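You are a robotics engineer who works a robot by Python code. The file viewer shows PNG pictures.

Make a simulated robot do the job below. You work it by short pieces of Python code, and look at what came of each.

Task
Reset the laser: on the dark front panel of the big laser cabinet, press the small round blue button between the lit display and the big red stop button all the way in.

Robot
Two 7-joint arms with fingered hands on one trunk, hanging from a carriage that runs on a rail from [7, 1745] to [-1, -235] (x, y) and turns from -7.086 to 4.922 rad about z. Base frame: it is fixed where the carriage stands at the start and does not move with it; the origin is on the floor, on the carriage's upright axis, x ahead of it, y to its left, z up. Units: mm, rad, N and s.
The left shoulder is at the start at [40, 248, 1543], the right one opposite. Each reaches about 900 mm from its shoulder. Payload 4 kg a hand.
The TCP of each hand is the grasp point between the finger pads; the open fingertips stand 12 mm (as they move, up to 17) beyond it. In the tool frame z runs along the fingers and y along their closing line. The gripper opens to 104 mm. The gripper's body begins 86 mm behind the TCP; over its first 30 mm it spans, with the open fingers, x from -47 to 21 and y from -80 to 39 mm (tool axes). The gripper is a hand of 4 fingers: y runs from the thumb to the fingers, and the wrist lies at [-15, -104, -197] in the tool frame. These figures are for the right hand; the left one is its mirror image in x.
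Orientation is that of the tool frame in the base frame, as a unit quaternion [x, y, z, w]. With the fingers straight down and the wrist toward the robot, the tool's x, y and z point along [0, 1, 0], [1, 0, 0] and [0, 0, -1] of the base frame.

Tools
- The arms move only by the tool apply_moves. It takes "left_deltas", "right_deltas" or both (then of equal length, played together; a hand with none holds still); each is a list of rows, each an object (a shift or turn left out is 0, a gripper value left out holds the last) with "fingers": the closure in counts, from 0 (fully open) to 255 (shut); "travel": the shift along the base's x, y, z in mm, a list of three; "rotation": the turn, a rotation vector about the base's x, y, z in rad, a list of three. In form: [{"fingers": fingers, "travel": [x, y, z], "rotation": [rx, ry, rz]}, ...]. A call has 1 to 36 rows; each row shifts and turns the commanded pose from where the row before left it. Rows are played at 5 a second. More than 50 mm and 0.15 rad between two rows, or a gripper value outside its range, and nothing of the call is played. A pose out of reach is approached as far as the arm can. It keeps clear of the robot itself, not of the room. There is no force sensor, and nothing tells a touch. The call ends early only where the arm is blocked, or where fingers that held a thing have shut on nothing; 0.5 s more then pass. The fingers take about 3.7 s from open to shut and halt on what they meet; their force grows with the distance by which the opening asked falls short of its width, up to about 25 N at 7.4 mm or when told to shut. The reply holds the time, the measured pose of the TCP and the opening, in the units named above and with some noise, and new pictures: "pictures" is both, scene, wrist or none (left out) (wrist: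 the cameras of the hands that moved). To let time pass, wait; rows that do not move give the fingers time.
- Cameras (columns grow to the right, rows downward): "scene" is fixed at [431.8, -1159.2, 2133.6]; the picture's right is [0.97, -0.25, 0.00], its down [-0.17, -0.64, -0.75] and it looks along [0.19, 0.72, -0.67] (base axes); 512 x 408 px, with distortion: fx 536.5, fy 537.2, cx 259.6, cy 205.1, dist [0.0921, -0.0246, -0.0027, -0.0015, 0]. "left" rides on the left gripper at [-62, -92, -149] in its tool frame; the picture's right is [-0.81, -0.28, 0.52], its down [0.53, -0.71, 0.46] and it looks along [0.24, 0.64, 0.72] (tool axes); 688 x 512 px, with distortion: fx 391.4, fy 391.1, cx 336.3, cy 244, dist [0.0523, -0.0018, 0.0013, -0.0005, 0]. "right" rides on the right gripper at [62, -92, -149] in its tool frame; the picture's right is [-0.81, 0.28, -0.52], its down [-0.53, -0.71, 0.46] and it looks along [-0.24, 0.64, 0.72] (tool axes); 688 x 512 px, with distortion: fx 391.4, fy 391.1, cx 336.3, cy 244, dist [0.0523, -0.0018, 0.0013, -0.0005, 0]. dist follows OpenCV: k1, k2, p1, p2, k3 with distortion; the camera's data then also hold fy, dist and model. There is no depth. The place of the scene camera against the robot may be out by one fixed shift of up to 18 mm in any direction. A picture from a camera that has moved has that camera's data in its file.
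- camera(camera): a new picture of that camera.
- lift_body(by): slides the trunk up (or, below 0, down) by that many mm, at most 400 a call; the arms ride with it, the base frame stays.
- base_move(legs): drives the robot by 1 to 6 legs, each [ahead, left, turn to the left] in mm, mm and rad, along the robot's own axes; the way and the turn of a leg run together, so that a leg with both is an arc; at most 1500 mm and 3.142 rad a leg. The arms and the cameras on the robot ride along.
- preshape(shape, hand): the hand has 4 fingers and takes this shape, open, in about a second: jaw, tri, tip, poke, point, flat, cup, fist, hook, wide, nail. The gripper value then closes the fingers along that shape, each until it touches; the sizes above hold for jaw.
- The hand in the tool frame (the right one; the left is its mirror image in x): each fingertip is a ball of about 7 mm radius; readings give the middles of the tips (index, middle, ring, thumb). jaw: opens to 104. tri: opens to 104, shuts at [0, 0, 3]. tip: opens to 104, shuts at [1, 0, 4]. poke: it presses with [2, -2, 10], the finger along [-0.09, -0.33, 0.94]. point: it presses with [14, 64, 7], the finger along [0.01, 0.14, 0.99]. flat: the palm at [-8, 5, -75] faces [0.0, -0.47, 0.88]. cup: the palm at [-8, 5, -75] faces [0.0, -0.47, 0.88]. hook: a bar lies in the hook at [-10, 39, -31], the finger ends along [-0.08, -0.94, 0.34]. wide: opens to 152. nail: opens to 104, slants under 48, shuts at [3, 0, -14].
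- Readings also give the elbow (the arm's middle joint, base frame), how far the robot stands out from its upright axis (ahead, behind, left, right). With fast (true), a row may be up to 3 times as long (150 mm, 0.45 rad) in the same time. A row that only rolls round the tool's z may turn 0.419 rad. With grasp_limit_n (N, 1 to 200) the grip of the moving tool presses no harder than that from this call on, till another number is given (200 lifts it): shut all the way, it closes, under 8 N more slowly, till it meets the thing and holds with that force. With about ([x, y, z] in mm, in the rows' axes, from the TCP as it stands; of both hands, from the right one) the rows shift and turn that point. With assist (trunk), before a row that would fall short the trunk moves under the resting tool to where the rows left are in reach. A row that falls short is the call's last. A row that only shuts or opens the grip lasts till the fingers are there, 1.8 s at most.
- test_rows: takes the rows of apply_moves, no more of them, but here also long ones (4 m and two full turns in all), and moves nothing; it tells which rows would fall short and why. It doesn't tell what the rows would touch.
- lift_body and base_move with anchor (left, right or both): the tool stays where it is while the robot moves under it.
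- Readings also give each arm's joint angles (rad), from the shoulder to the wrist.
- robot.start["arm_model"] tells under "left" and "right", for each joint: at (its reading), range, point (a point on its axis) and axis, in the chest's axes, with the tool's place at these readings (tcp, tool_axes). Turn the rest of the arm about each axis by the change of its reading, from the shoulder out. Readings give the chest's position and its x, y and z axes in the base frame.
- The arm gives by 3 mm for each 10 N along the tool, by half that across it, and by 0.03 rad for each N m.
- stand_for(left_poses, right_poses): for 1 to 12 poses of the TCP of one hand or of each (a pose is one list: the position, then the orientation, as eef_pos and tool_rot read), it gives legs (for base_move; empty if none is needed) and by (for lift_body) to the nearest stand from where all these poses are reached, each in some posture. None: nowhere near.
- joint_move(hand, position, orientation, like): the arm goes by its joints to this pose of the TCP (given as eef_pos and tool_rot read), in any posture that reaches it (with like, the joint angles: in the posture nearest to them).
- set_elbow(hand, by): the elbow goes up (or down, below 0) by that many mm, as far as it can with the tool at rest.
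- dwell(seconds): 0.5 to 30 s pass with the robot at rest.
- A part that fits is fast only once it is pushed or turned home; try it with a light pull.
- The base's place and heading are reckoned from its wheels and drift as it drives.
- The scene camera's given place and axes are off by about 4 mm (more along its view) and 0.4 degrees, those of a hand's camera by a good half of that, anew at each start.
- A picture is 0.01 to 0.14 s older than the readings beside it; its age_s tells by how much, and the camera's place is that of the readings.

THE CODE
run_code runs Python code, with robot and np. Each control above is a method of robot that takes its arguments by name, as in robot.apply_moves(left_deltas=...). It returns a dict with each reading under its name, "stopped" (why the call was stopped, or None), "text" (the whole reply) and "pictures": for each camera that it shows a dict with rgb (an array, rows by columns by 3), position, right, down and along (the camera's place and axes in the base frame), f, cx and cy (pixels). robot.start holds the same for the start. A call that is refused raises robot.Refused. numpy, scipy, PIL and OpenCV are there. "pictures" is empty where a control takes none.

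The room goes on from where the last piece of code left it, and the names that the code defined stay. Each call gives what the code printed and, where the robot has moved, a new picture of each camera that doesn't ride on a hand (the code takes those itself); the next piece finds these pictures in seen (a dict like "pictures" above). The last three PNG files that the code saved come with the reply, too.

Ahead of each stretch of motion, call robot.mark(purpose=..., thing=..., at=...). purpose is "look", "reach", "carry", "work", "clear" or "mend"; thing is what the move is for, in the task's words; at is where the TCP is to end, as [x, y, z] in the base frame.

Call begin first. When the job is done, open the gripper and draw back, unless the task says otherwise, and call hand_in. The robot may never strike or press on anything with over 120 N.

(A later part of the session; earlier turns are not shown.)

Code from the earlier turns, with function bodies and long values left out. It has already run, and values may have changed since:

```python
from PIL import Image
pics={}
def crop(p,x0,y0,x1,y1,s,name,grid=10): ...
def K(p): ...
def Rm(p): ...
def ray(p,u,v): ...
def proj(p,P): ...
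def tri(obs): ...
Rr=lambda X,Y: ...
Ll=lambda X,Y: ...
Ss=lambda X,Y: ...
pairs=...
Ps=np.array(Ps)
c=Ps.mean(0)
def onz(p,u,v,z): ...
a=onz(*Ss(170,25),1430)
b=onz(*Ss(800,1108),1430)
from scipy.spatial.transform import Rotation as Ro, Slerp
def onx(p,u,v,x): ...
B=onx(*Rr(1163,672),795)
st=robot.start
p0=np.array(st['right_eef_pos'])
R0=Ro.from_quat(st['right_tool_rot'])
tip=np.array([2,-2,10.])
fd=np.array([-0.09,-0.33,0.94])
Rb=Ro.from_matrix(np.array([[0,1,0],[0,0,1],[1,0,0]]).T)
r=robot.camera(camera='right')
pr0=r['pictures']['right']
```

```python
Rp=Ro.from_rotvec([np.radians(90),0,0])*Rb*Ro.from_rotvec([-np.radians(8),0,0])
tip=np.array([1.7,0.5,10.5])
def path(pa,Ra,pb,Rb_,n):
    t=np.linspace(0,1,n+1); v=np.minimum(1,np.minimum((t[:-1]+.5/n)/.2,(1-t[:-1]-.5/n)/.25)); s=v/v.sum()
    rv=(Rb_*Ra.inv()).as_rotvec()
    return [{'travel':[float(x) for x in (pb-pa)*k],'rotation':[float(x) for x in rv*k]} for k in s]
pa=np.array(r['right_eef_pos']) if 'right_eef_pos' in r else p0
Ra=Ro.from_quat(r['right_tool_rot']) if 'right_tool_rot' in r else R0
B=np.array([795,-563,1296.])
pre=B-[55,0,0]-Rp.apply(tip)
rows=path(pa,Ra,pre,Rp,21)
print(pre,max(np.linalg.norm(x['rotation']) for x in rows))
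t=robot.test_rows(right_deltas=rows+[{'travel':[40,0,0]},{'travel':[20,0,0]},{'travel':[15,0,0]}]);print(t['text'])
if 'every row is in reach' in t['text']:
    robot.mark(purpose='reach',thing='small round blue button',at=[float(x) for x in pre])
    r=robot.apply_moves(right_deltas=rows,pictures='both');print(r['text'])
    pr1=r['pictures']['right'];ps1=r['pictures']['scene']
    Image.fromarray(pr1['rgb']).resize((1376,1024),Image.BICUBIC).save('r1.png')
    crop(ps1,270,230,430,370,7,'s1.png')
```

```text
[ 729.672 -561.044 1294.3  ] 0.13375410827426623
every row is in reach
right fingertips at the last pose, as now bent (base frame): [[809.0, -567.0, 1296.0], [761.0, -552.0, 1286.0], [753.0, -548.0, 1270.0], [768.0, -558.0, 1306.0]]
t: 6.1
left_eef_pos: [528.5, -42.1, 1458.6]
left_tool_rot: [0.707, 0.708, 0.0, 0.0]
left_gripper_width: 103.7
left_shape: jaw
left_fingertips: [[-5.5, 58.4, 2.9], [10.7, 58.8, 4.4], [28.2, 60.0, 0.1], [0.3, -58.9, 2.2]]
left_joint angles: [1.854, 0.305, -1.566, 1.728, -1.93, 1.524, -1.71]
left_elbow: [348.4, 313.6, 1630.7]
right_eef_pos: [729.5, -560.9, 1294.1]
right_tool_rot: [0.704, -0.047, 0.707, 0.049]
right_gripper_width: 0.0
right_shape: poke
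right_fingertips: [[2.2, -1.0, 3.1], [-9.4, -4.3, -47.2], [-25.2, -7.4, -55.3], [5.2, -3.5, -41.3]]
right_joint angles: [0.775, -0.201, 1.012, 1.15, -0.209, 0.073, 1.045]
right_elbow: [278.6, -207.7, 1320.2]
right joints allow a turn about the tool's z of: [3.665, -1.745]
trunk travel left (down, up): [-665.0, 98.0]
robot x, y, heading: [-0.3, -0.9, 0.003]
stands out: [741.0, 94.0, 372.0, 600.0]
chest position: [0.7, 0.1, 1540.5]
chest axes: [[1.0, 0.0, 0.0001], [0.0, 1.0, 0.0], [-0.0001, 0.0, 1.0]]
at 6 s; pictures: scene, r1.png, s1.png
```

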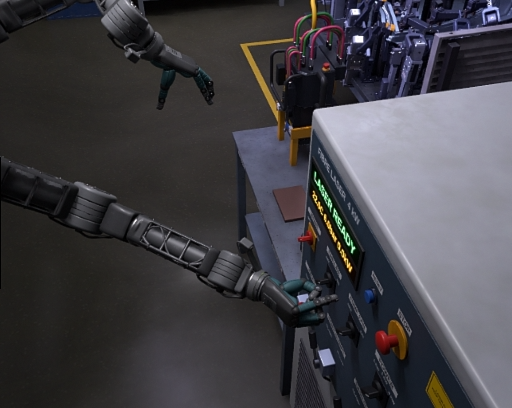

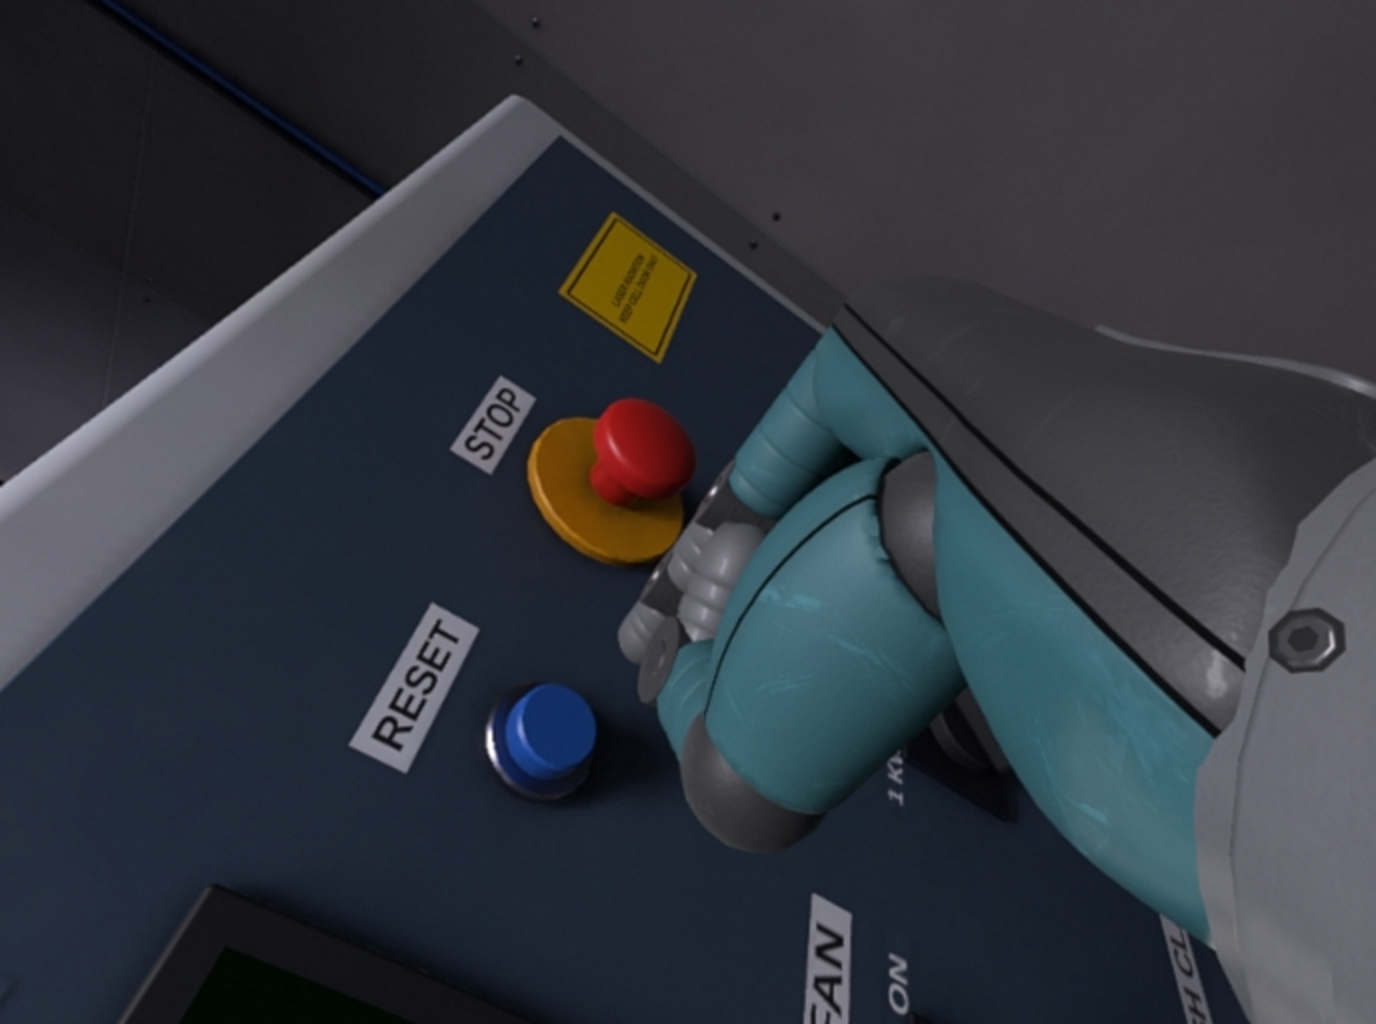

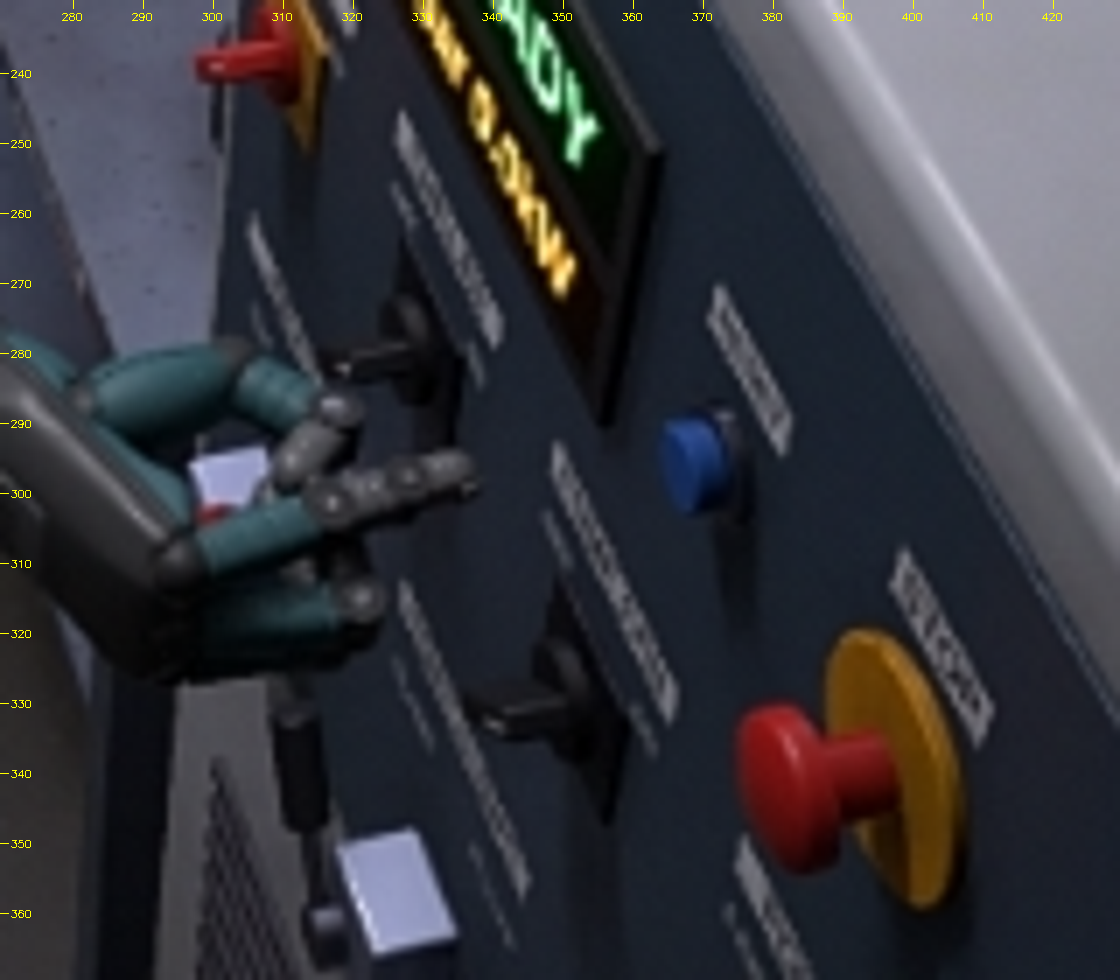

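```python
rr=robot.camera(camera='right');pr1=rr['pictures']['right']
crop(pr1,225,295,345,410,9,'a.png')
crop(pr0,370,125,430,185,16,'b.png')
h=lambda p,X,Y:(p,X/2-.5,Y/2-.5)
print('face',tri([h(pr1,559,725),h(pr0,782,335)]))
print('label TL',tri([h(pr1,349,744),Rr(1203,522)]),'BL',tri([h(pr1,407,772),Rr(1173,551)]))
print('fan TR',tri([h(pr1,813,894),Rr(1013,806)]),'BR',tri([h(pr1,852,912),Rr(993,827)]))
print('disp TR',tri([h(pr1,212,887),Rr(1126,433)]))
for X,Y in [(349,744),(407,772),(479,629),(433,603),(450,450),(491,474),(536,399),(501,376),(813,894),(852,912)]: print(onx(*h(pr1,X,Y),809))
pc=np.array(r['right_eef_pos']);Rc=Ro.from_quat(r['right_tool_rot']);ft=pc+Rc.apply(r['right_fingertips'][0]);print('tip',ft,proj(pr1,ft),proj(ps1,ft))
```

```text
face (array([ 794.399, -564.554, 1293.131]), [2.2, 2.2])
label TL (array([ 810.61 , -540.834, 1340.032]), [1.9, 1.9]) BL (array([ 811.775, -540.959, 1323.157]), [2.4, 2.4])
fan TR (array([ 804.583, -563.344, 1188.599]), [1.2, 1.2]) BR (array([ 801.361, -562.773, 1175.161]), [1.3, 1.3])
disp TR (array([ 808.719, -500.423, 1349.517]), [1.9, 1.9])
[ 809.    -542.102 1339.47 ]
[ 809.    -542.211 1322.569]
[ 809.    -591.179 1322.724]
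[ 809.    -591.294 1339.126]
[ 809.    -650.024 1361.031]
[ 809.    -650.547 1344.355]
[ 809.    -699.668 1344.396]
[ 809.    -699.684 1361.004]
[ 809.    -566.493 1183.559]
[ 809.   -567.64 1166.69]
tip [ 732.698 -560.322 1296.311] [[326.359 321.459]] [[332.56 302.65]]
at 6 s; pictures: a.png, b.png
```

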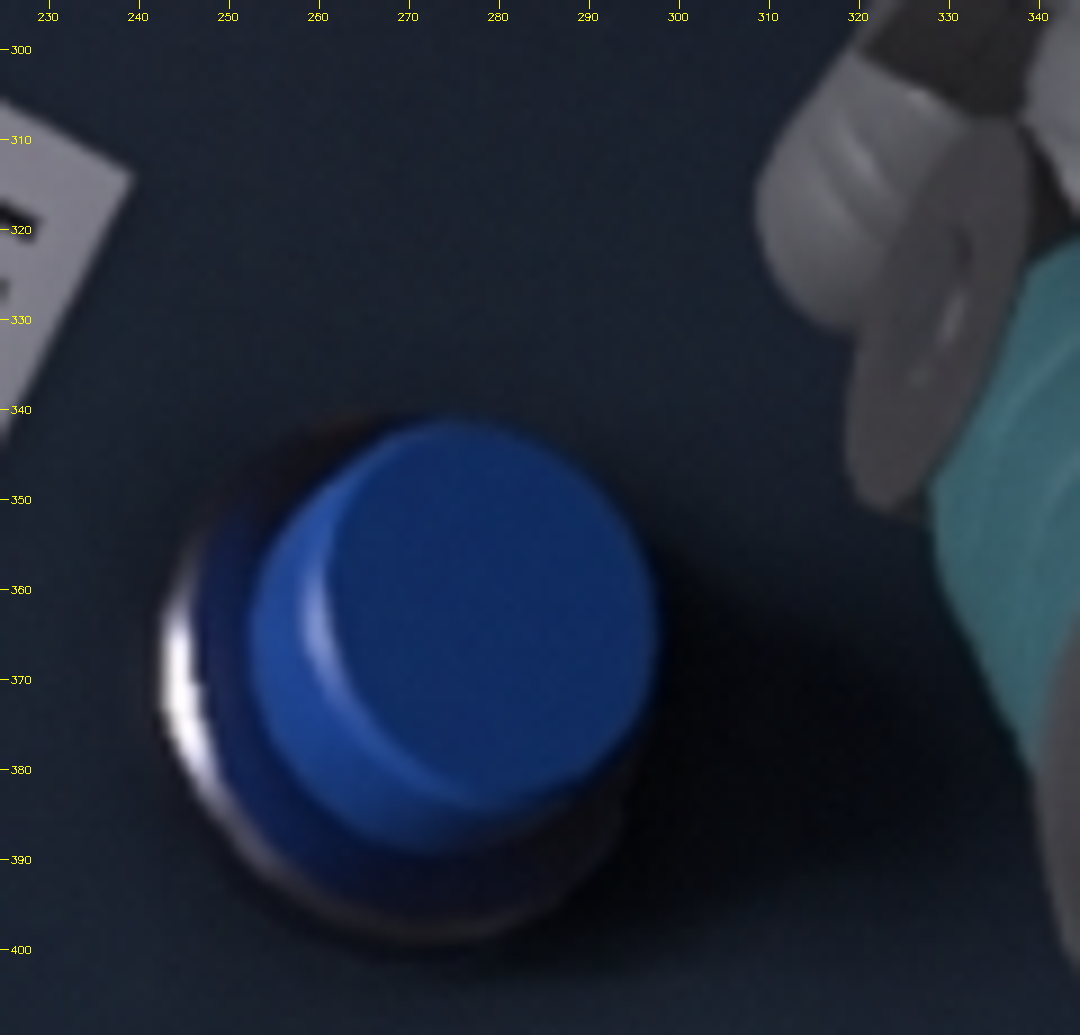

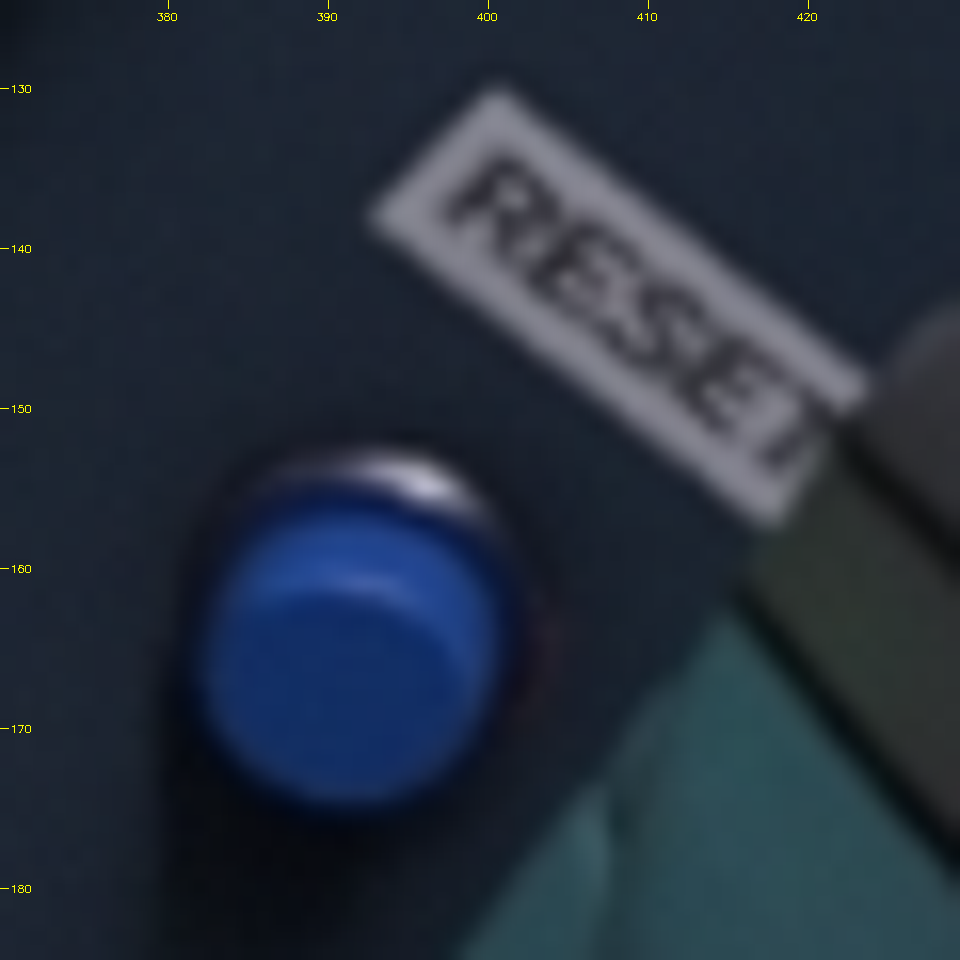

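```python
from scipy.optimize import least_squares
def cam_of(p):
    if p is pics['left']: return 1
    if p is pics['scene'] or p is ps1: return 2
    return 0
pts=[]  # (obs, on_plane)
sc={4:(236,578),5:(310,728),6:(305,750),1:(206,505)}
for i,(a,b) in enumerate(pairs):
    pts.append(([Rr(*a),Ll(*b)]+([Ss(*sc[i])] if i in sc else []),True))
pts+=[([Rr(816,668),Ss(347,815)],True),([Rr(1013,806),Ss(435,995),h(pr1,813,894)],True),([Rr(993,827),Ss(430,1018),h(pr1,852,912)],True),
([(pr0,400.5,129.7),Ss(463,703),h(pr1,349,744)],True),([(pr0,392.4,138),Ss(457,727),h(pr1,407,772)],True),
([(pr0,424.3,148.8),Ss(517,803),h(pr1,433,603)],True),([(pr0,417.8,157.5),Ss(511,826),h(pr1,479,629)],True),
([Ss(596,890),h(pr1,450,450)],True),([Ss(588,915),h(pr1,491,474)],True),([Ss(661,1010),h(pr1,501,376)],True),([Ss(652,1034),h(pr1,536,399)],True),([Ss(767,1203),h(pr1,558,292)],True),
([(pr0,390.7,167.8),(pr1,278.7,362.6),Ss(438,834)],False)]
def pert(p,e):
    q=dict(p);R=Rm(p)@Ro.from_rotvec(e[3:]).as_matrix();q['position']=p['position']+Rm(p)@e[:3];q['right'],q['down'],q['along']=R.T;return q
sig=np.array([[2,2,3,.003,.003,.003],[2,2,3,.003,.003,.003],[10,10,10,.006,.006,.006]])
def res(x):
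    E=x[:18].reshape(3,6)*sig;pl=x[18:20];P=x[20:].reshape(-1,3);o=list(x[:18])
    for (obs,onp),Q in zip(pts,P):
        for p,u,v in obs: o+=list((proj(pert(p,E[cam_of(p)]),Q)[0]-[u,v])/0.7)
        if onp:o.append((Q[0]-pl[0]-pl[1]*(Q[1]+565)/1000)/0.3)
    o+=list((proj(pert(pr1,E[0]),ft)[0]-[323,318])/2.5)
    o+=list((proj(pert(ps1,E[2]),ft)[0]-[333.5,297.5])/1)
    return np.array(o)
x0=np.r_[np.zeros(18),810,0,np.array([tri(o)[0] for o,_ in pts]).ravel()]
s=least_squares(res,x0);print(s.cost,s.x[:18].reshape(3,6),s.x[18:20],'button',s.x[-3:],'tip',ft)
Ecal=s.x[:18].reshape(3,6)*sig;Bf=s.x[-3:]
q=pert(pr1,Ecal[0])
for dx in [0,4,8,10,12,16]:print(dx,proj(q,Bf+[dx,0,0]))
```

```text
23.749140465054136 [[ 0.602  1.245  0.49  -0.443 -0.216  1.362]
 [ 0.325  1.144  0.831 -0.877 -0.028  0.185]
 [-0.092  0.394  0.45  -1.006 -0.308 -0.479]] [813.366   5.162] button [ 799.285 -567.638 1288.314] tip [ 732.698 -560.322 1296.311]
0 [[278.748 362.372]]
4 [[275.689 364.827]]
8 [[272.692 367.232]]
10 [[271.216 368.417]]
12 [[269.755 369.59 ]]
16 [[266.878 371.9  ]]
at 6 s; pictures: none, as the robot has not moved
```

```python
front=ft+[7,0,0]
d=np.array([788,-567,1290])-front
rows=[{'travel':[float(x) for x in d*np.array([a,b,b])]} for a,b in [(.18,.25),(.27,.35),(.27,.28),(.18,.12),(.10,0)]]+[{'travel':[x,0,0]} for x in [4,3,3,2.5,2.5,2]]
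end=pc+np.sum([x['travel'] for x in rows],0);print(end)
robot.mark(purpose='work',thing='small round blue button',at=[float(x) for x in end])
r2=robot.apply_moves(right_deltas=rows,pictures='both')
def show(r):
    print(r['stopped'],[ (k,r[k]) for k in ['t','right_eef_pos','right_tool_rot','right_fingertips','right_joint angles','chest position']])
    print('tip',np.array(r['right_eef_pos'])+Ro.from_quat(r['right_tool_rot']).apply(r['right_fingertips'][0]))
show(r2)
pr2=r2['pictures']['right'];ps2=r2['pictures']['scene']
crop(pr2,260,260,380,380,8,'a.png');crop(ps2,320,250,420,370,9,'b.png')
```

```text
[ 794.802 -567.578 1287.789]
None [('t', 8.8), ('right_eef_pos', [791.4, -569.0, 1287.6]), ('right_tool_rot', [0.705, -0.047, 0.706, 0.049]), ('right_fingertips', [[2.2, -1.0, 3.1], [-9.4, -4.3, -47.2], [-25.2, -7.4, -55.3], [5.2, -3.5, -41.3]]), ('right_joint angles', [0.939, 0.01, 0.993, 0.651, 0.096, 0.305, 0.738]), ('chest position', [0.2, 0.2, 1540.9])]
tip [ 794.604 -568.423 1289.802]
at 9 s; pictures: scene, a.png, b.png
```

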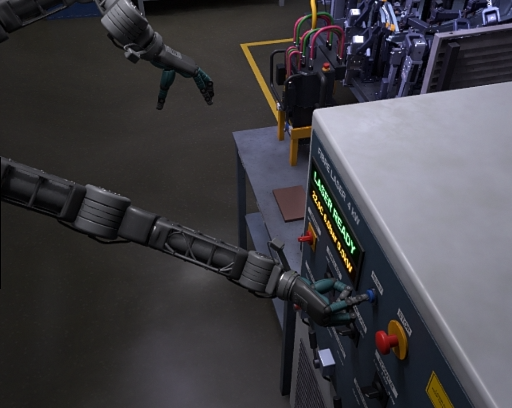

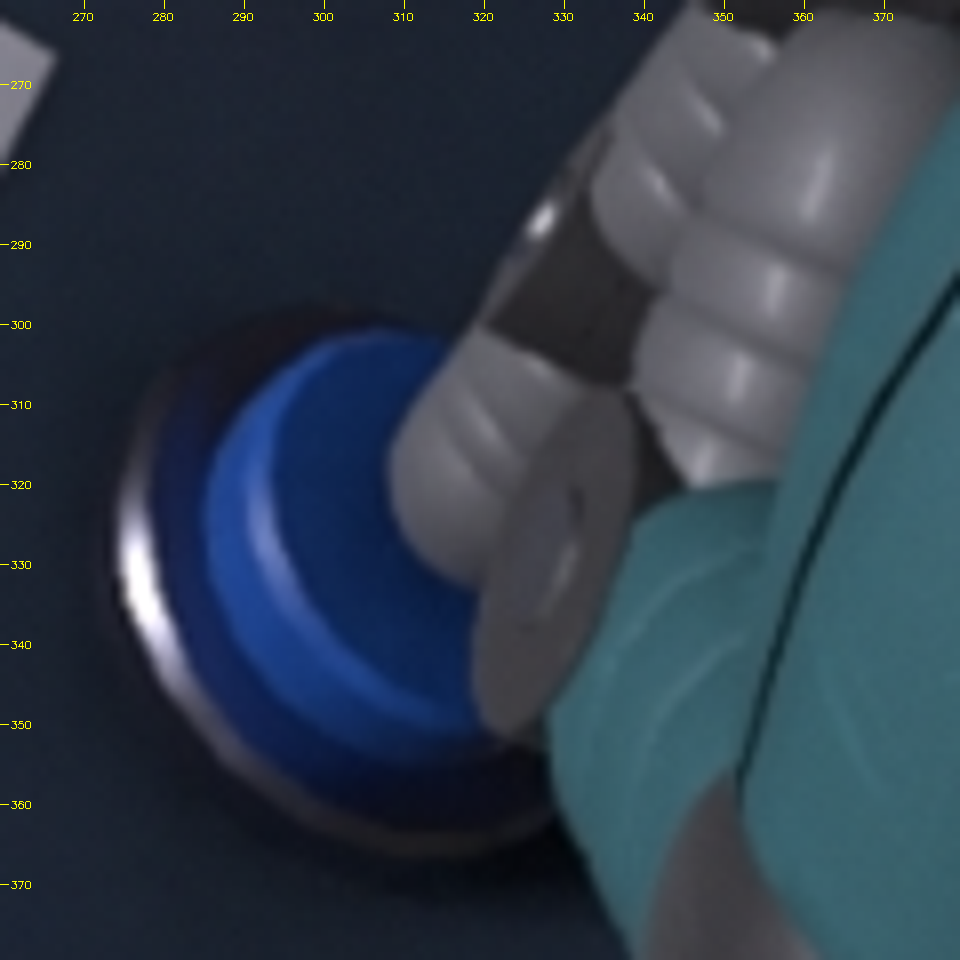

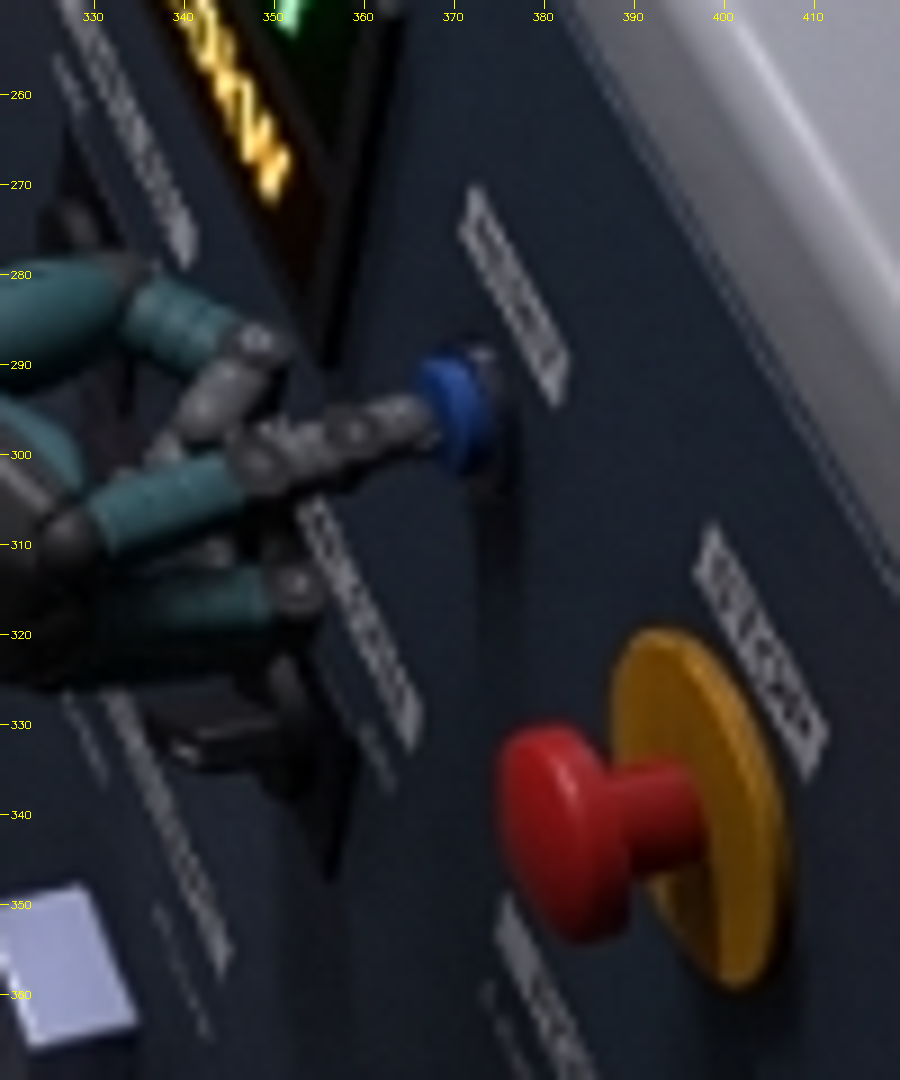

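```python
robot.mark(purpose='work',thing='small round blue button',at=[float(x) for x in end+[4,0,0]])
r3=robot.apply_moves(right_deltas=[{'travel':[2,0,0]},{'travel':[2,0,0]}],pictures='both')
show(r3)
pr3=r3['pictures']['right'];ps3=r3['pictures']['scene']
crop(pr3,260,260,380,380,8,'a.png');crop(ps3,320,250,420,370,9,'b.png')
Image.fromarray(np.vstack([p['rgb'][284:308,350:390] for p in [ps1,ps2,ps3]])).resize((640,1152),Image.BICUBIC).save('c.png')
```

```text
None [('t', 9.7), ('right_eef_pos', [791.8, -569.4, 1287.2]), ('right_tool_rot', [0.704, -0.049, 0.706, 0.052]), ('right_fingertips', [[2.6, -2.5, 2.8], [-9.4, -4.3, -47.2], [-25.2, -7.4, -55.3], [5.2, -3.5, -41.3]]), ('right_joint angles', [0.944, 0.019, 0.991, 0.632, 0.096, 0.321, 0.74]), ('chest position', [-1.9, 0.8, 1542.3])]
tip [ 794.921 -567.313 1289.799]
at 10 s; pictures: scene, a.png, b.png, c.png
```

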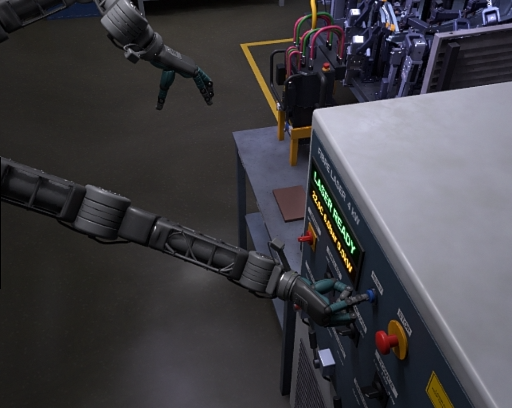

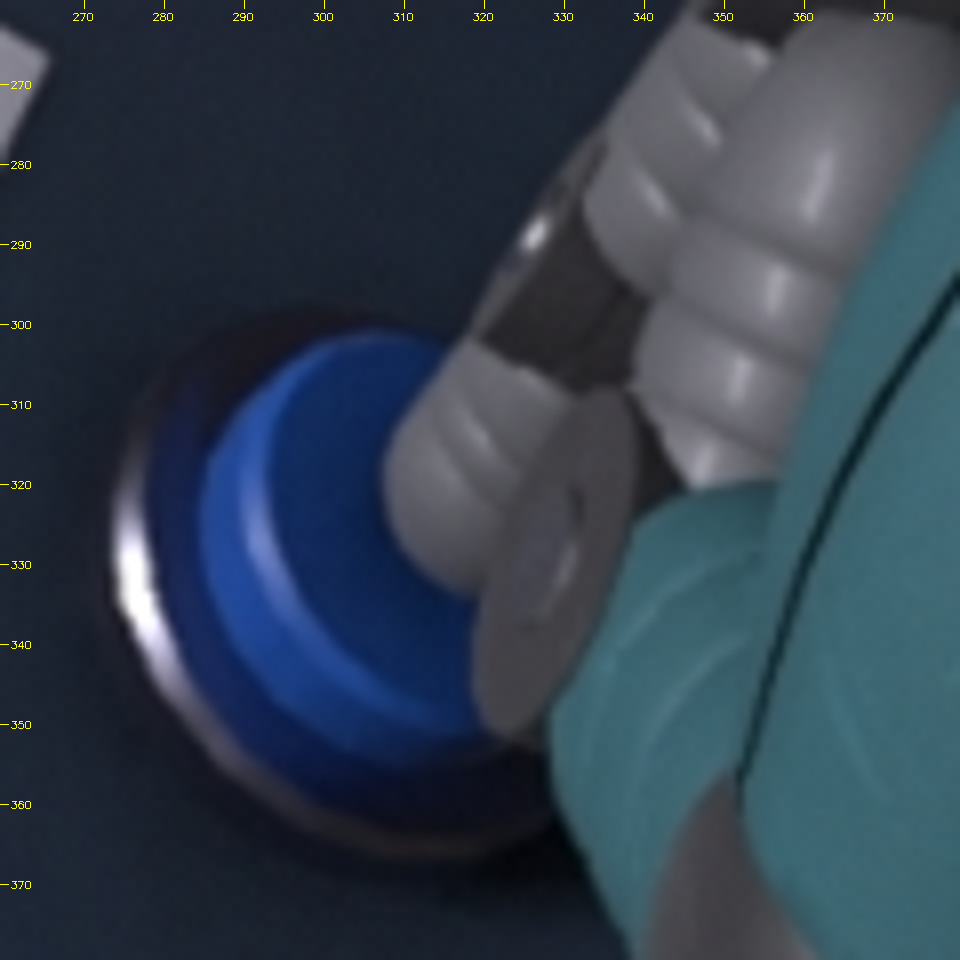

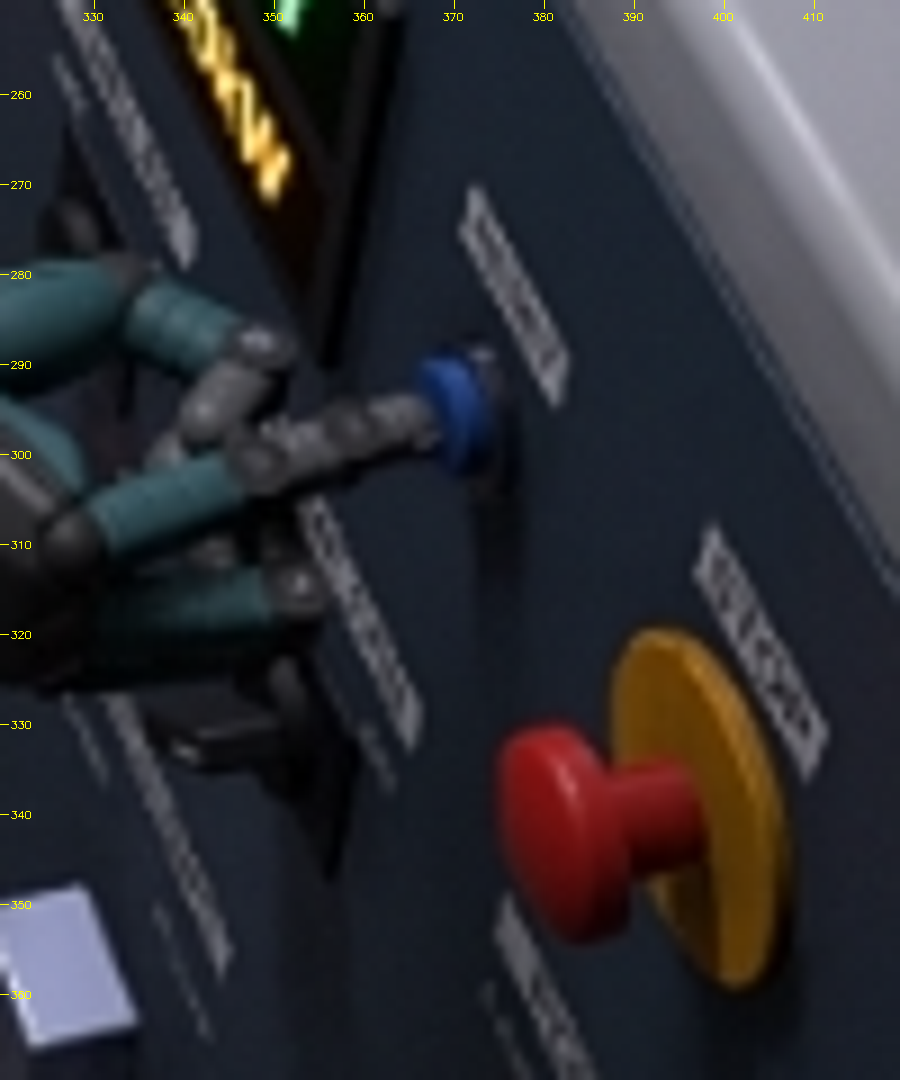

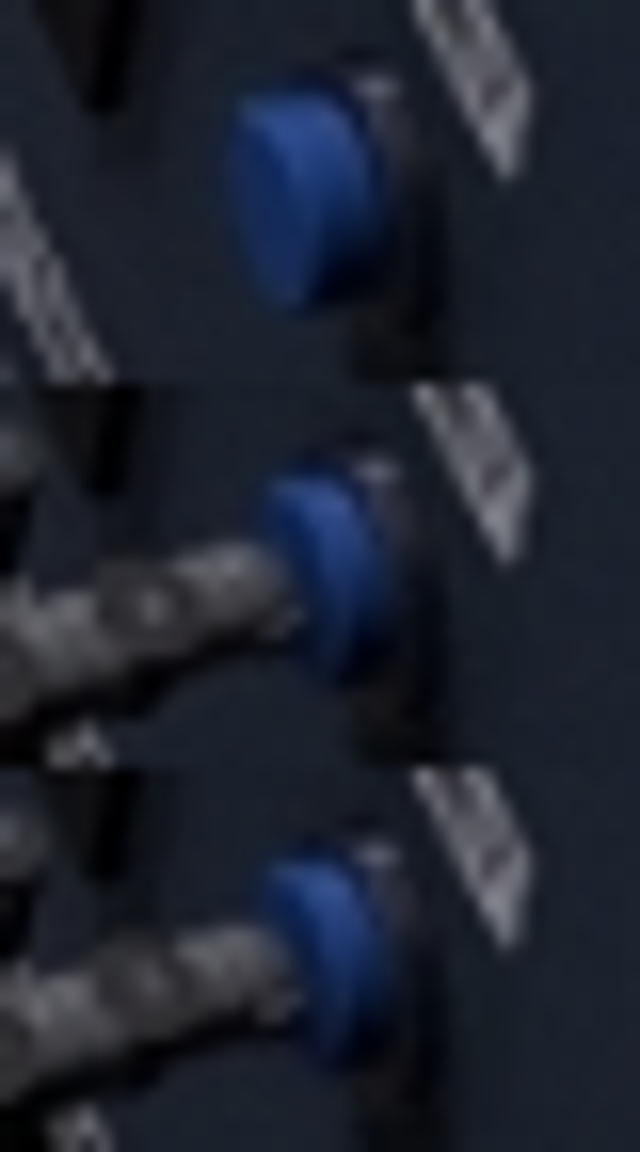

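```python
steps=[8,18,28,32,30,22,12]
rows=[{'travel':[-s,0,0]} for s in steps]
t=robot.test_rows(right_deltas=rows);print(t['text'])
robot.mark(purpose='clear',thing='small round blue button',at=[float(x) for x in end+[4-sum(steps),0,0]])
r4=robot.apply_moves(right_deltas=rows,pictures='both');show(r4)
Image.fromarray(r4['pictures']['right']['rgb']).resize((1376,1024),Image.BICUBIC).save('a.png')
if r4['right_eef_pos'][0]<680:
    r5=robot.preshape(shape='jaw',hand='right');print(r5['text'])
ps5=robot.camera(camera='scene')['pictures']['scene']
Image.fromarray(np.hstack([p['rgb'][140:408,270:440] for p in [pics['scene'],ps5]])).resize((1360,1072),Image.BICUBIC).save('b.png')
```

```text
every row is in reach
right fingertips at the last pose, as now bent (base frame): [[651.0, -567.0, 1292.0], [603.0, -558.0, 1279.0], [596.0, -554.0, 1263.0], [609.0, -560.0, 1294.0]]
None [('t', 11.6), ('right_eef_pos', [648.3, -568.3, 1289.8]), ('right_tool_rot', [0.705, -0.047, 0.706, 0.049]), ('right_fingertips', [[2.1, -0.2, 3.5], [-9.4, -4.3, -47.2], [-25.2, -7.4, -55.3], [5.2, -3.5, -41.3]]), ('right_joint angles', [0.536, -0.265, 0.916, 1.491, 0.169, -0.086, 0.827]), ('chest position', [0.9, -0.5, 1541.9])]
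tip [ 651.792 -568.57  1291.905]
t: 12.5
left_eef_pos: [528.6, -41.5, 1458.9]
left_tool_rot: [0.707, 0.708, 0.0, 0.0]
left_gripper_width: 103.7
left_shape: jaw
left_fingertips: [[-5.5, 58.4, 2.9], [10.7, 58.8, 4.4], [28.2, 60.0, 0.1], [0.3, -58.9, 2.2]]
left_joint angles: [1.852, 0.305, -1.566, 1.73, -1.93, 1.524, -1.709]
left_elbow: [348.4, 313.6, 1630.7]
right_eef_pos: [648.2, -568.2, 1289.6]
right_tool_rot: [0.705, -0.047, 0.706, 0.049]
right_gripper_width: 97.2
right_shape: jaw
right_fingertips: [[3.7, 53.9, 4.5], [-11.3, 55.1, 4.1], [-27.7, 51.1, 2.0], [0.5, -57.0, 2.3]]
right_joint angles: [0.536, -0.264, 0.916, 1.491, 0.169, -0.084, 0.827]
right_elbow: [217.9, -185.5, 1276.4]
trunk travel left (down, up): [-665.0, 98.0]
robot x, y, heading: [-0.3, -0.9, 0.003]
stands out: [668.0, 94.0, 372.0, 638.0]
chest position: [0.9, -0.4, 1541.9]
chest axes: [[1.0, 0.0, 0.0], [0.0, 1.0, 0.0], [0.0, 0.0, 1.0]]
at 12 s; pictures: scene, a.png, b.png
```

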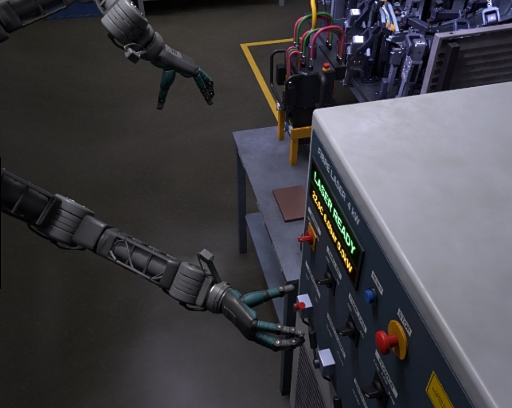

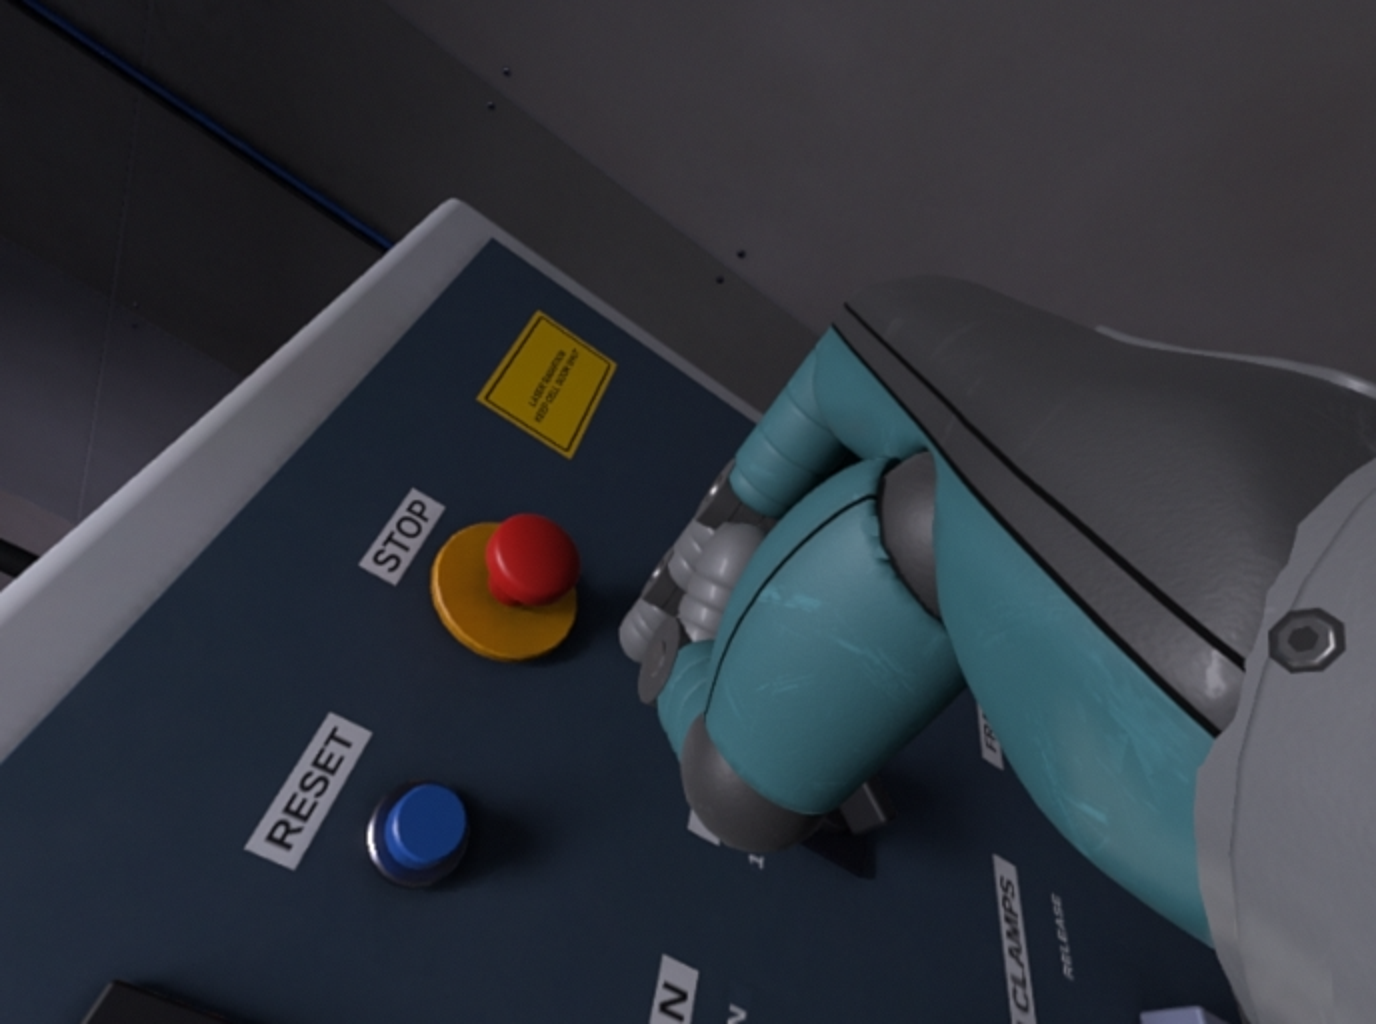

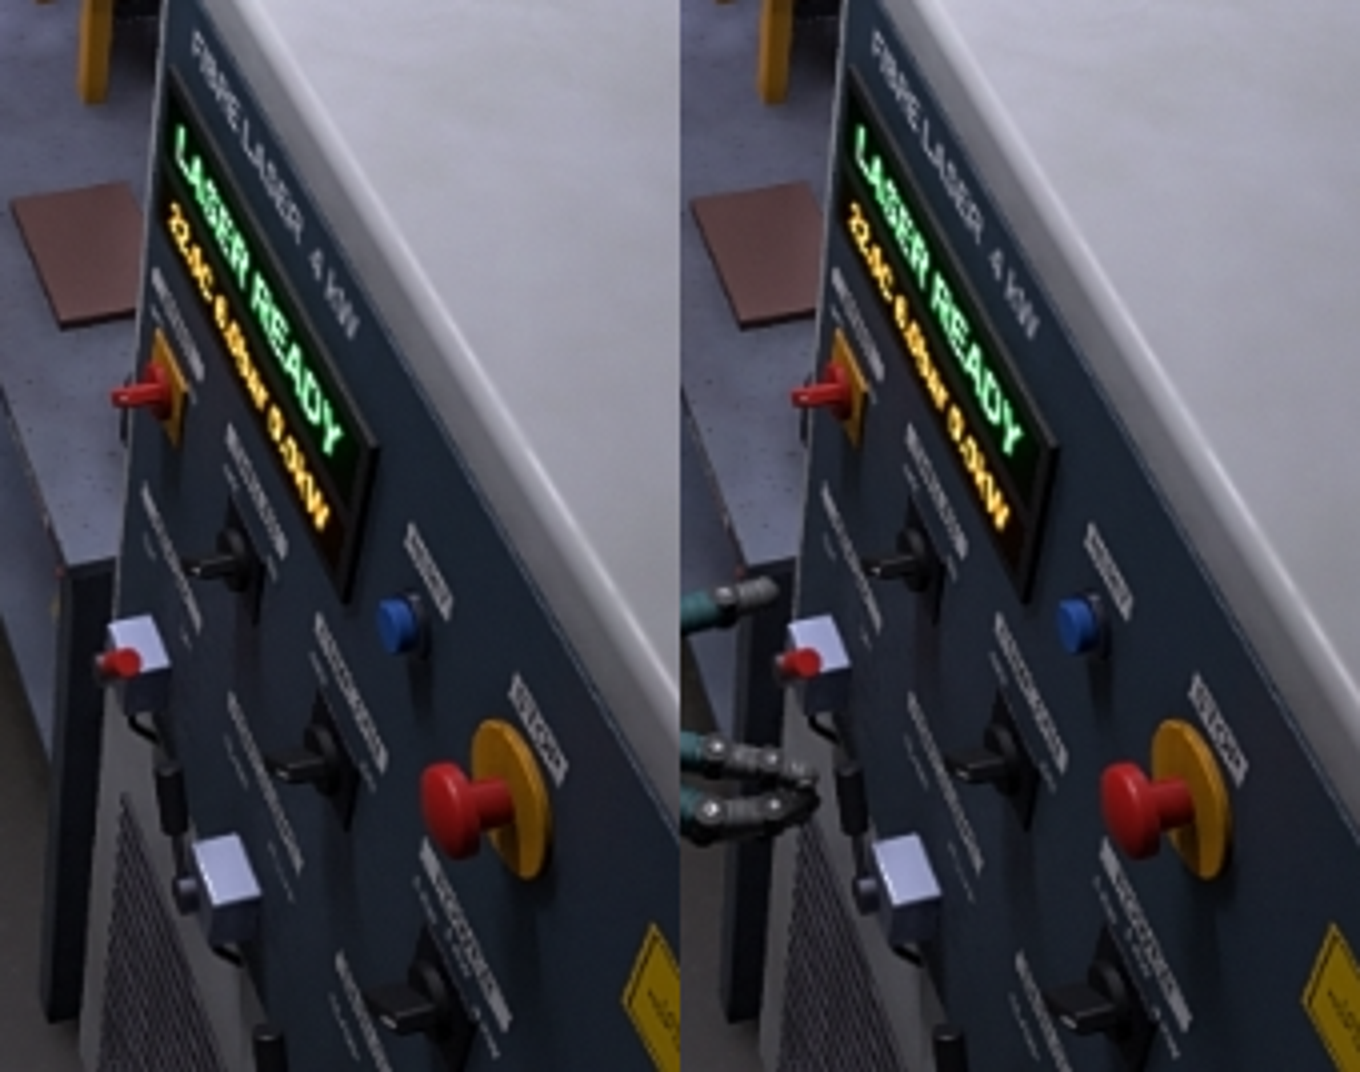

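Request:
hand_in()

```text
Handed in.
```

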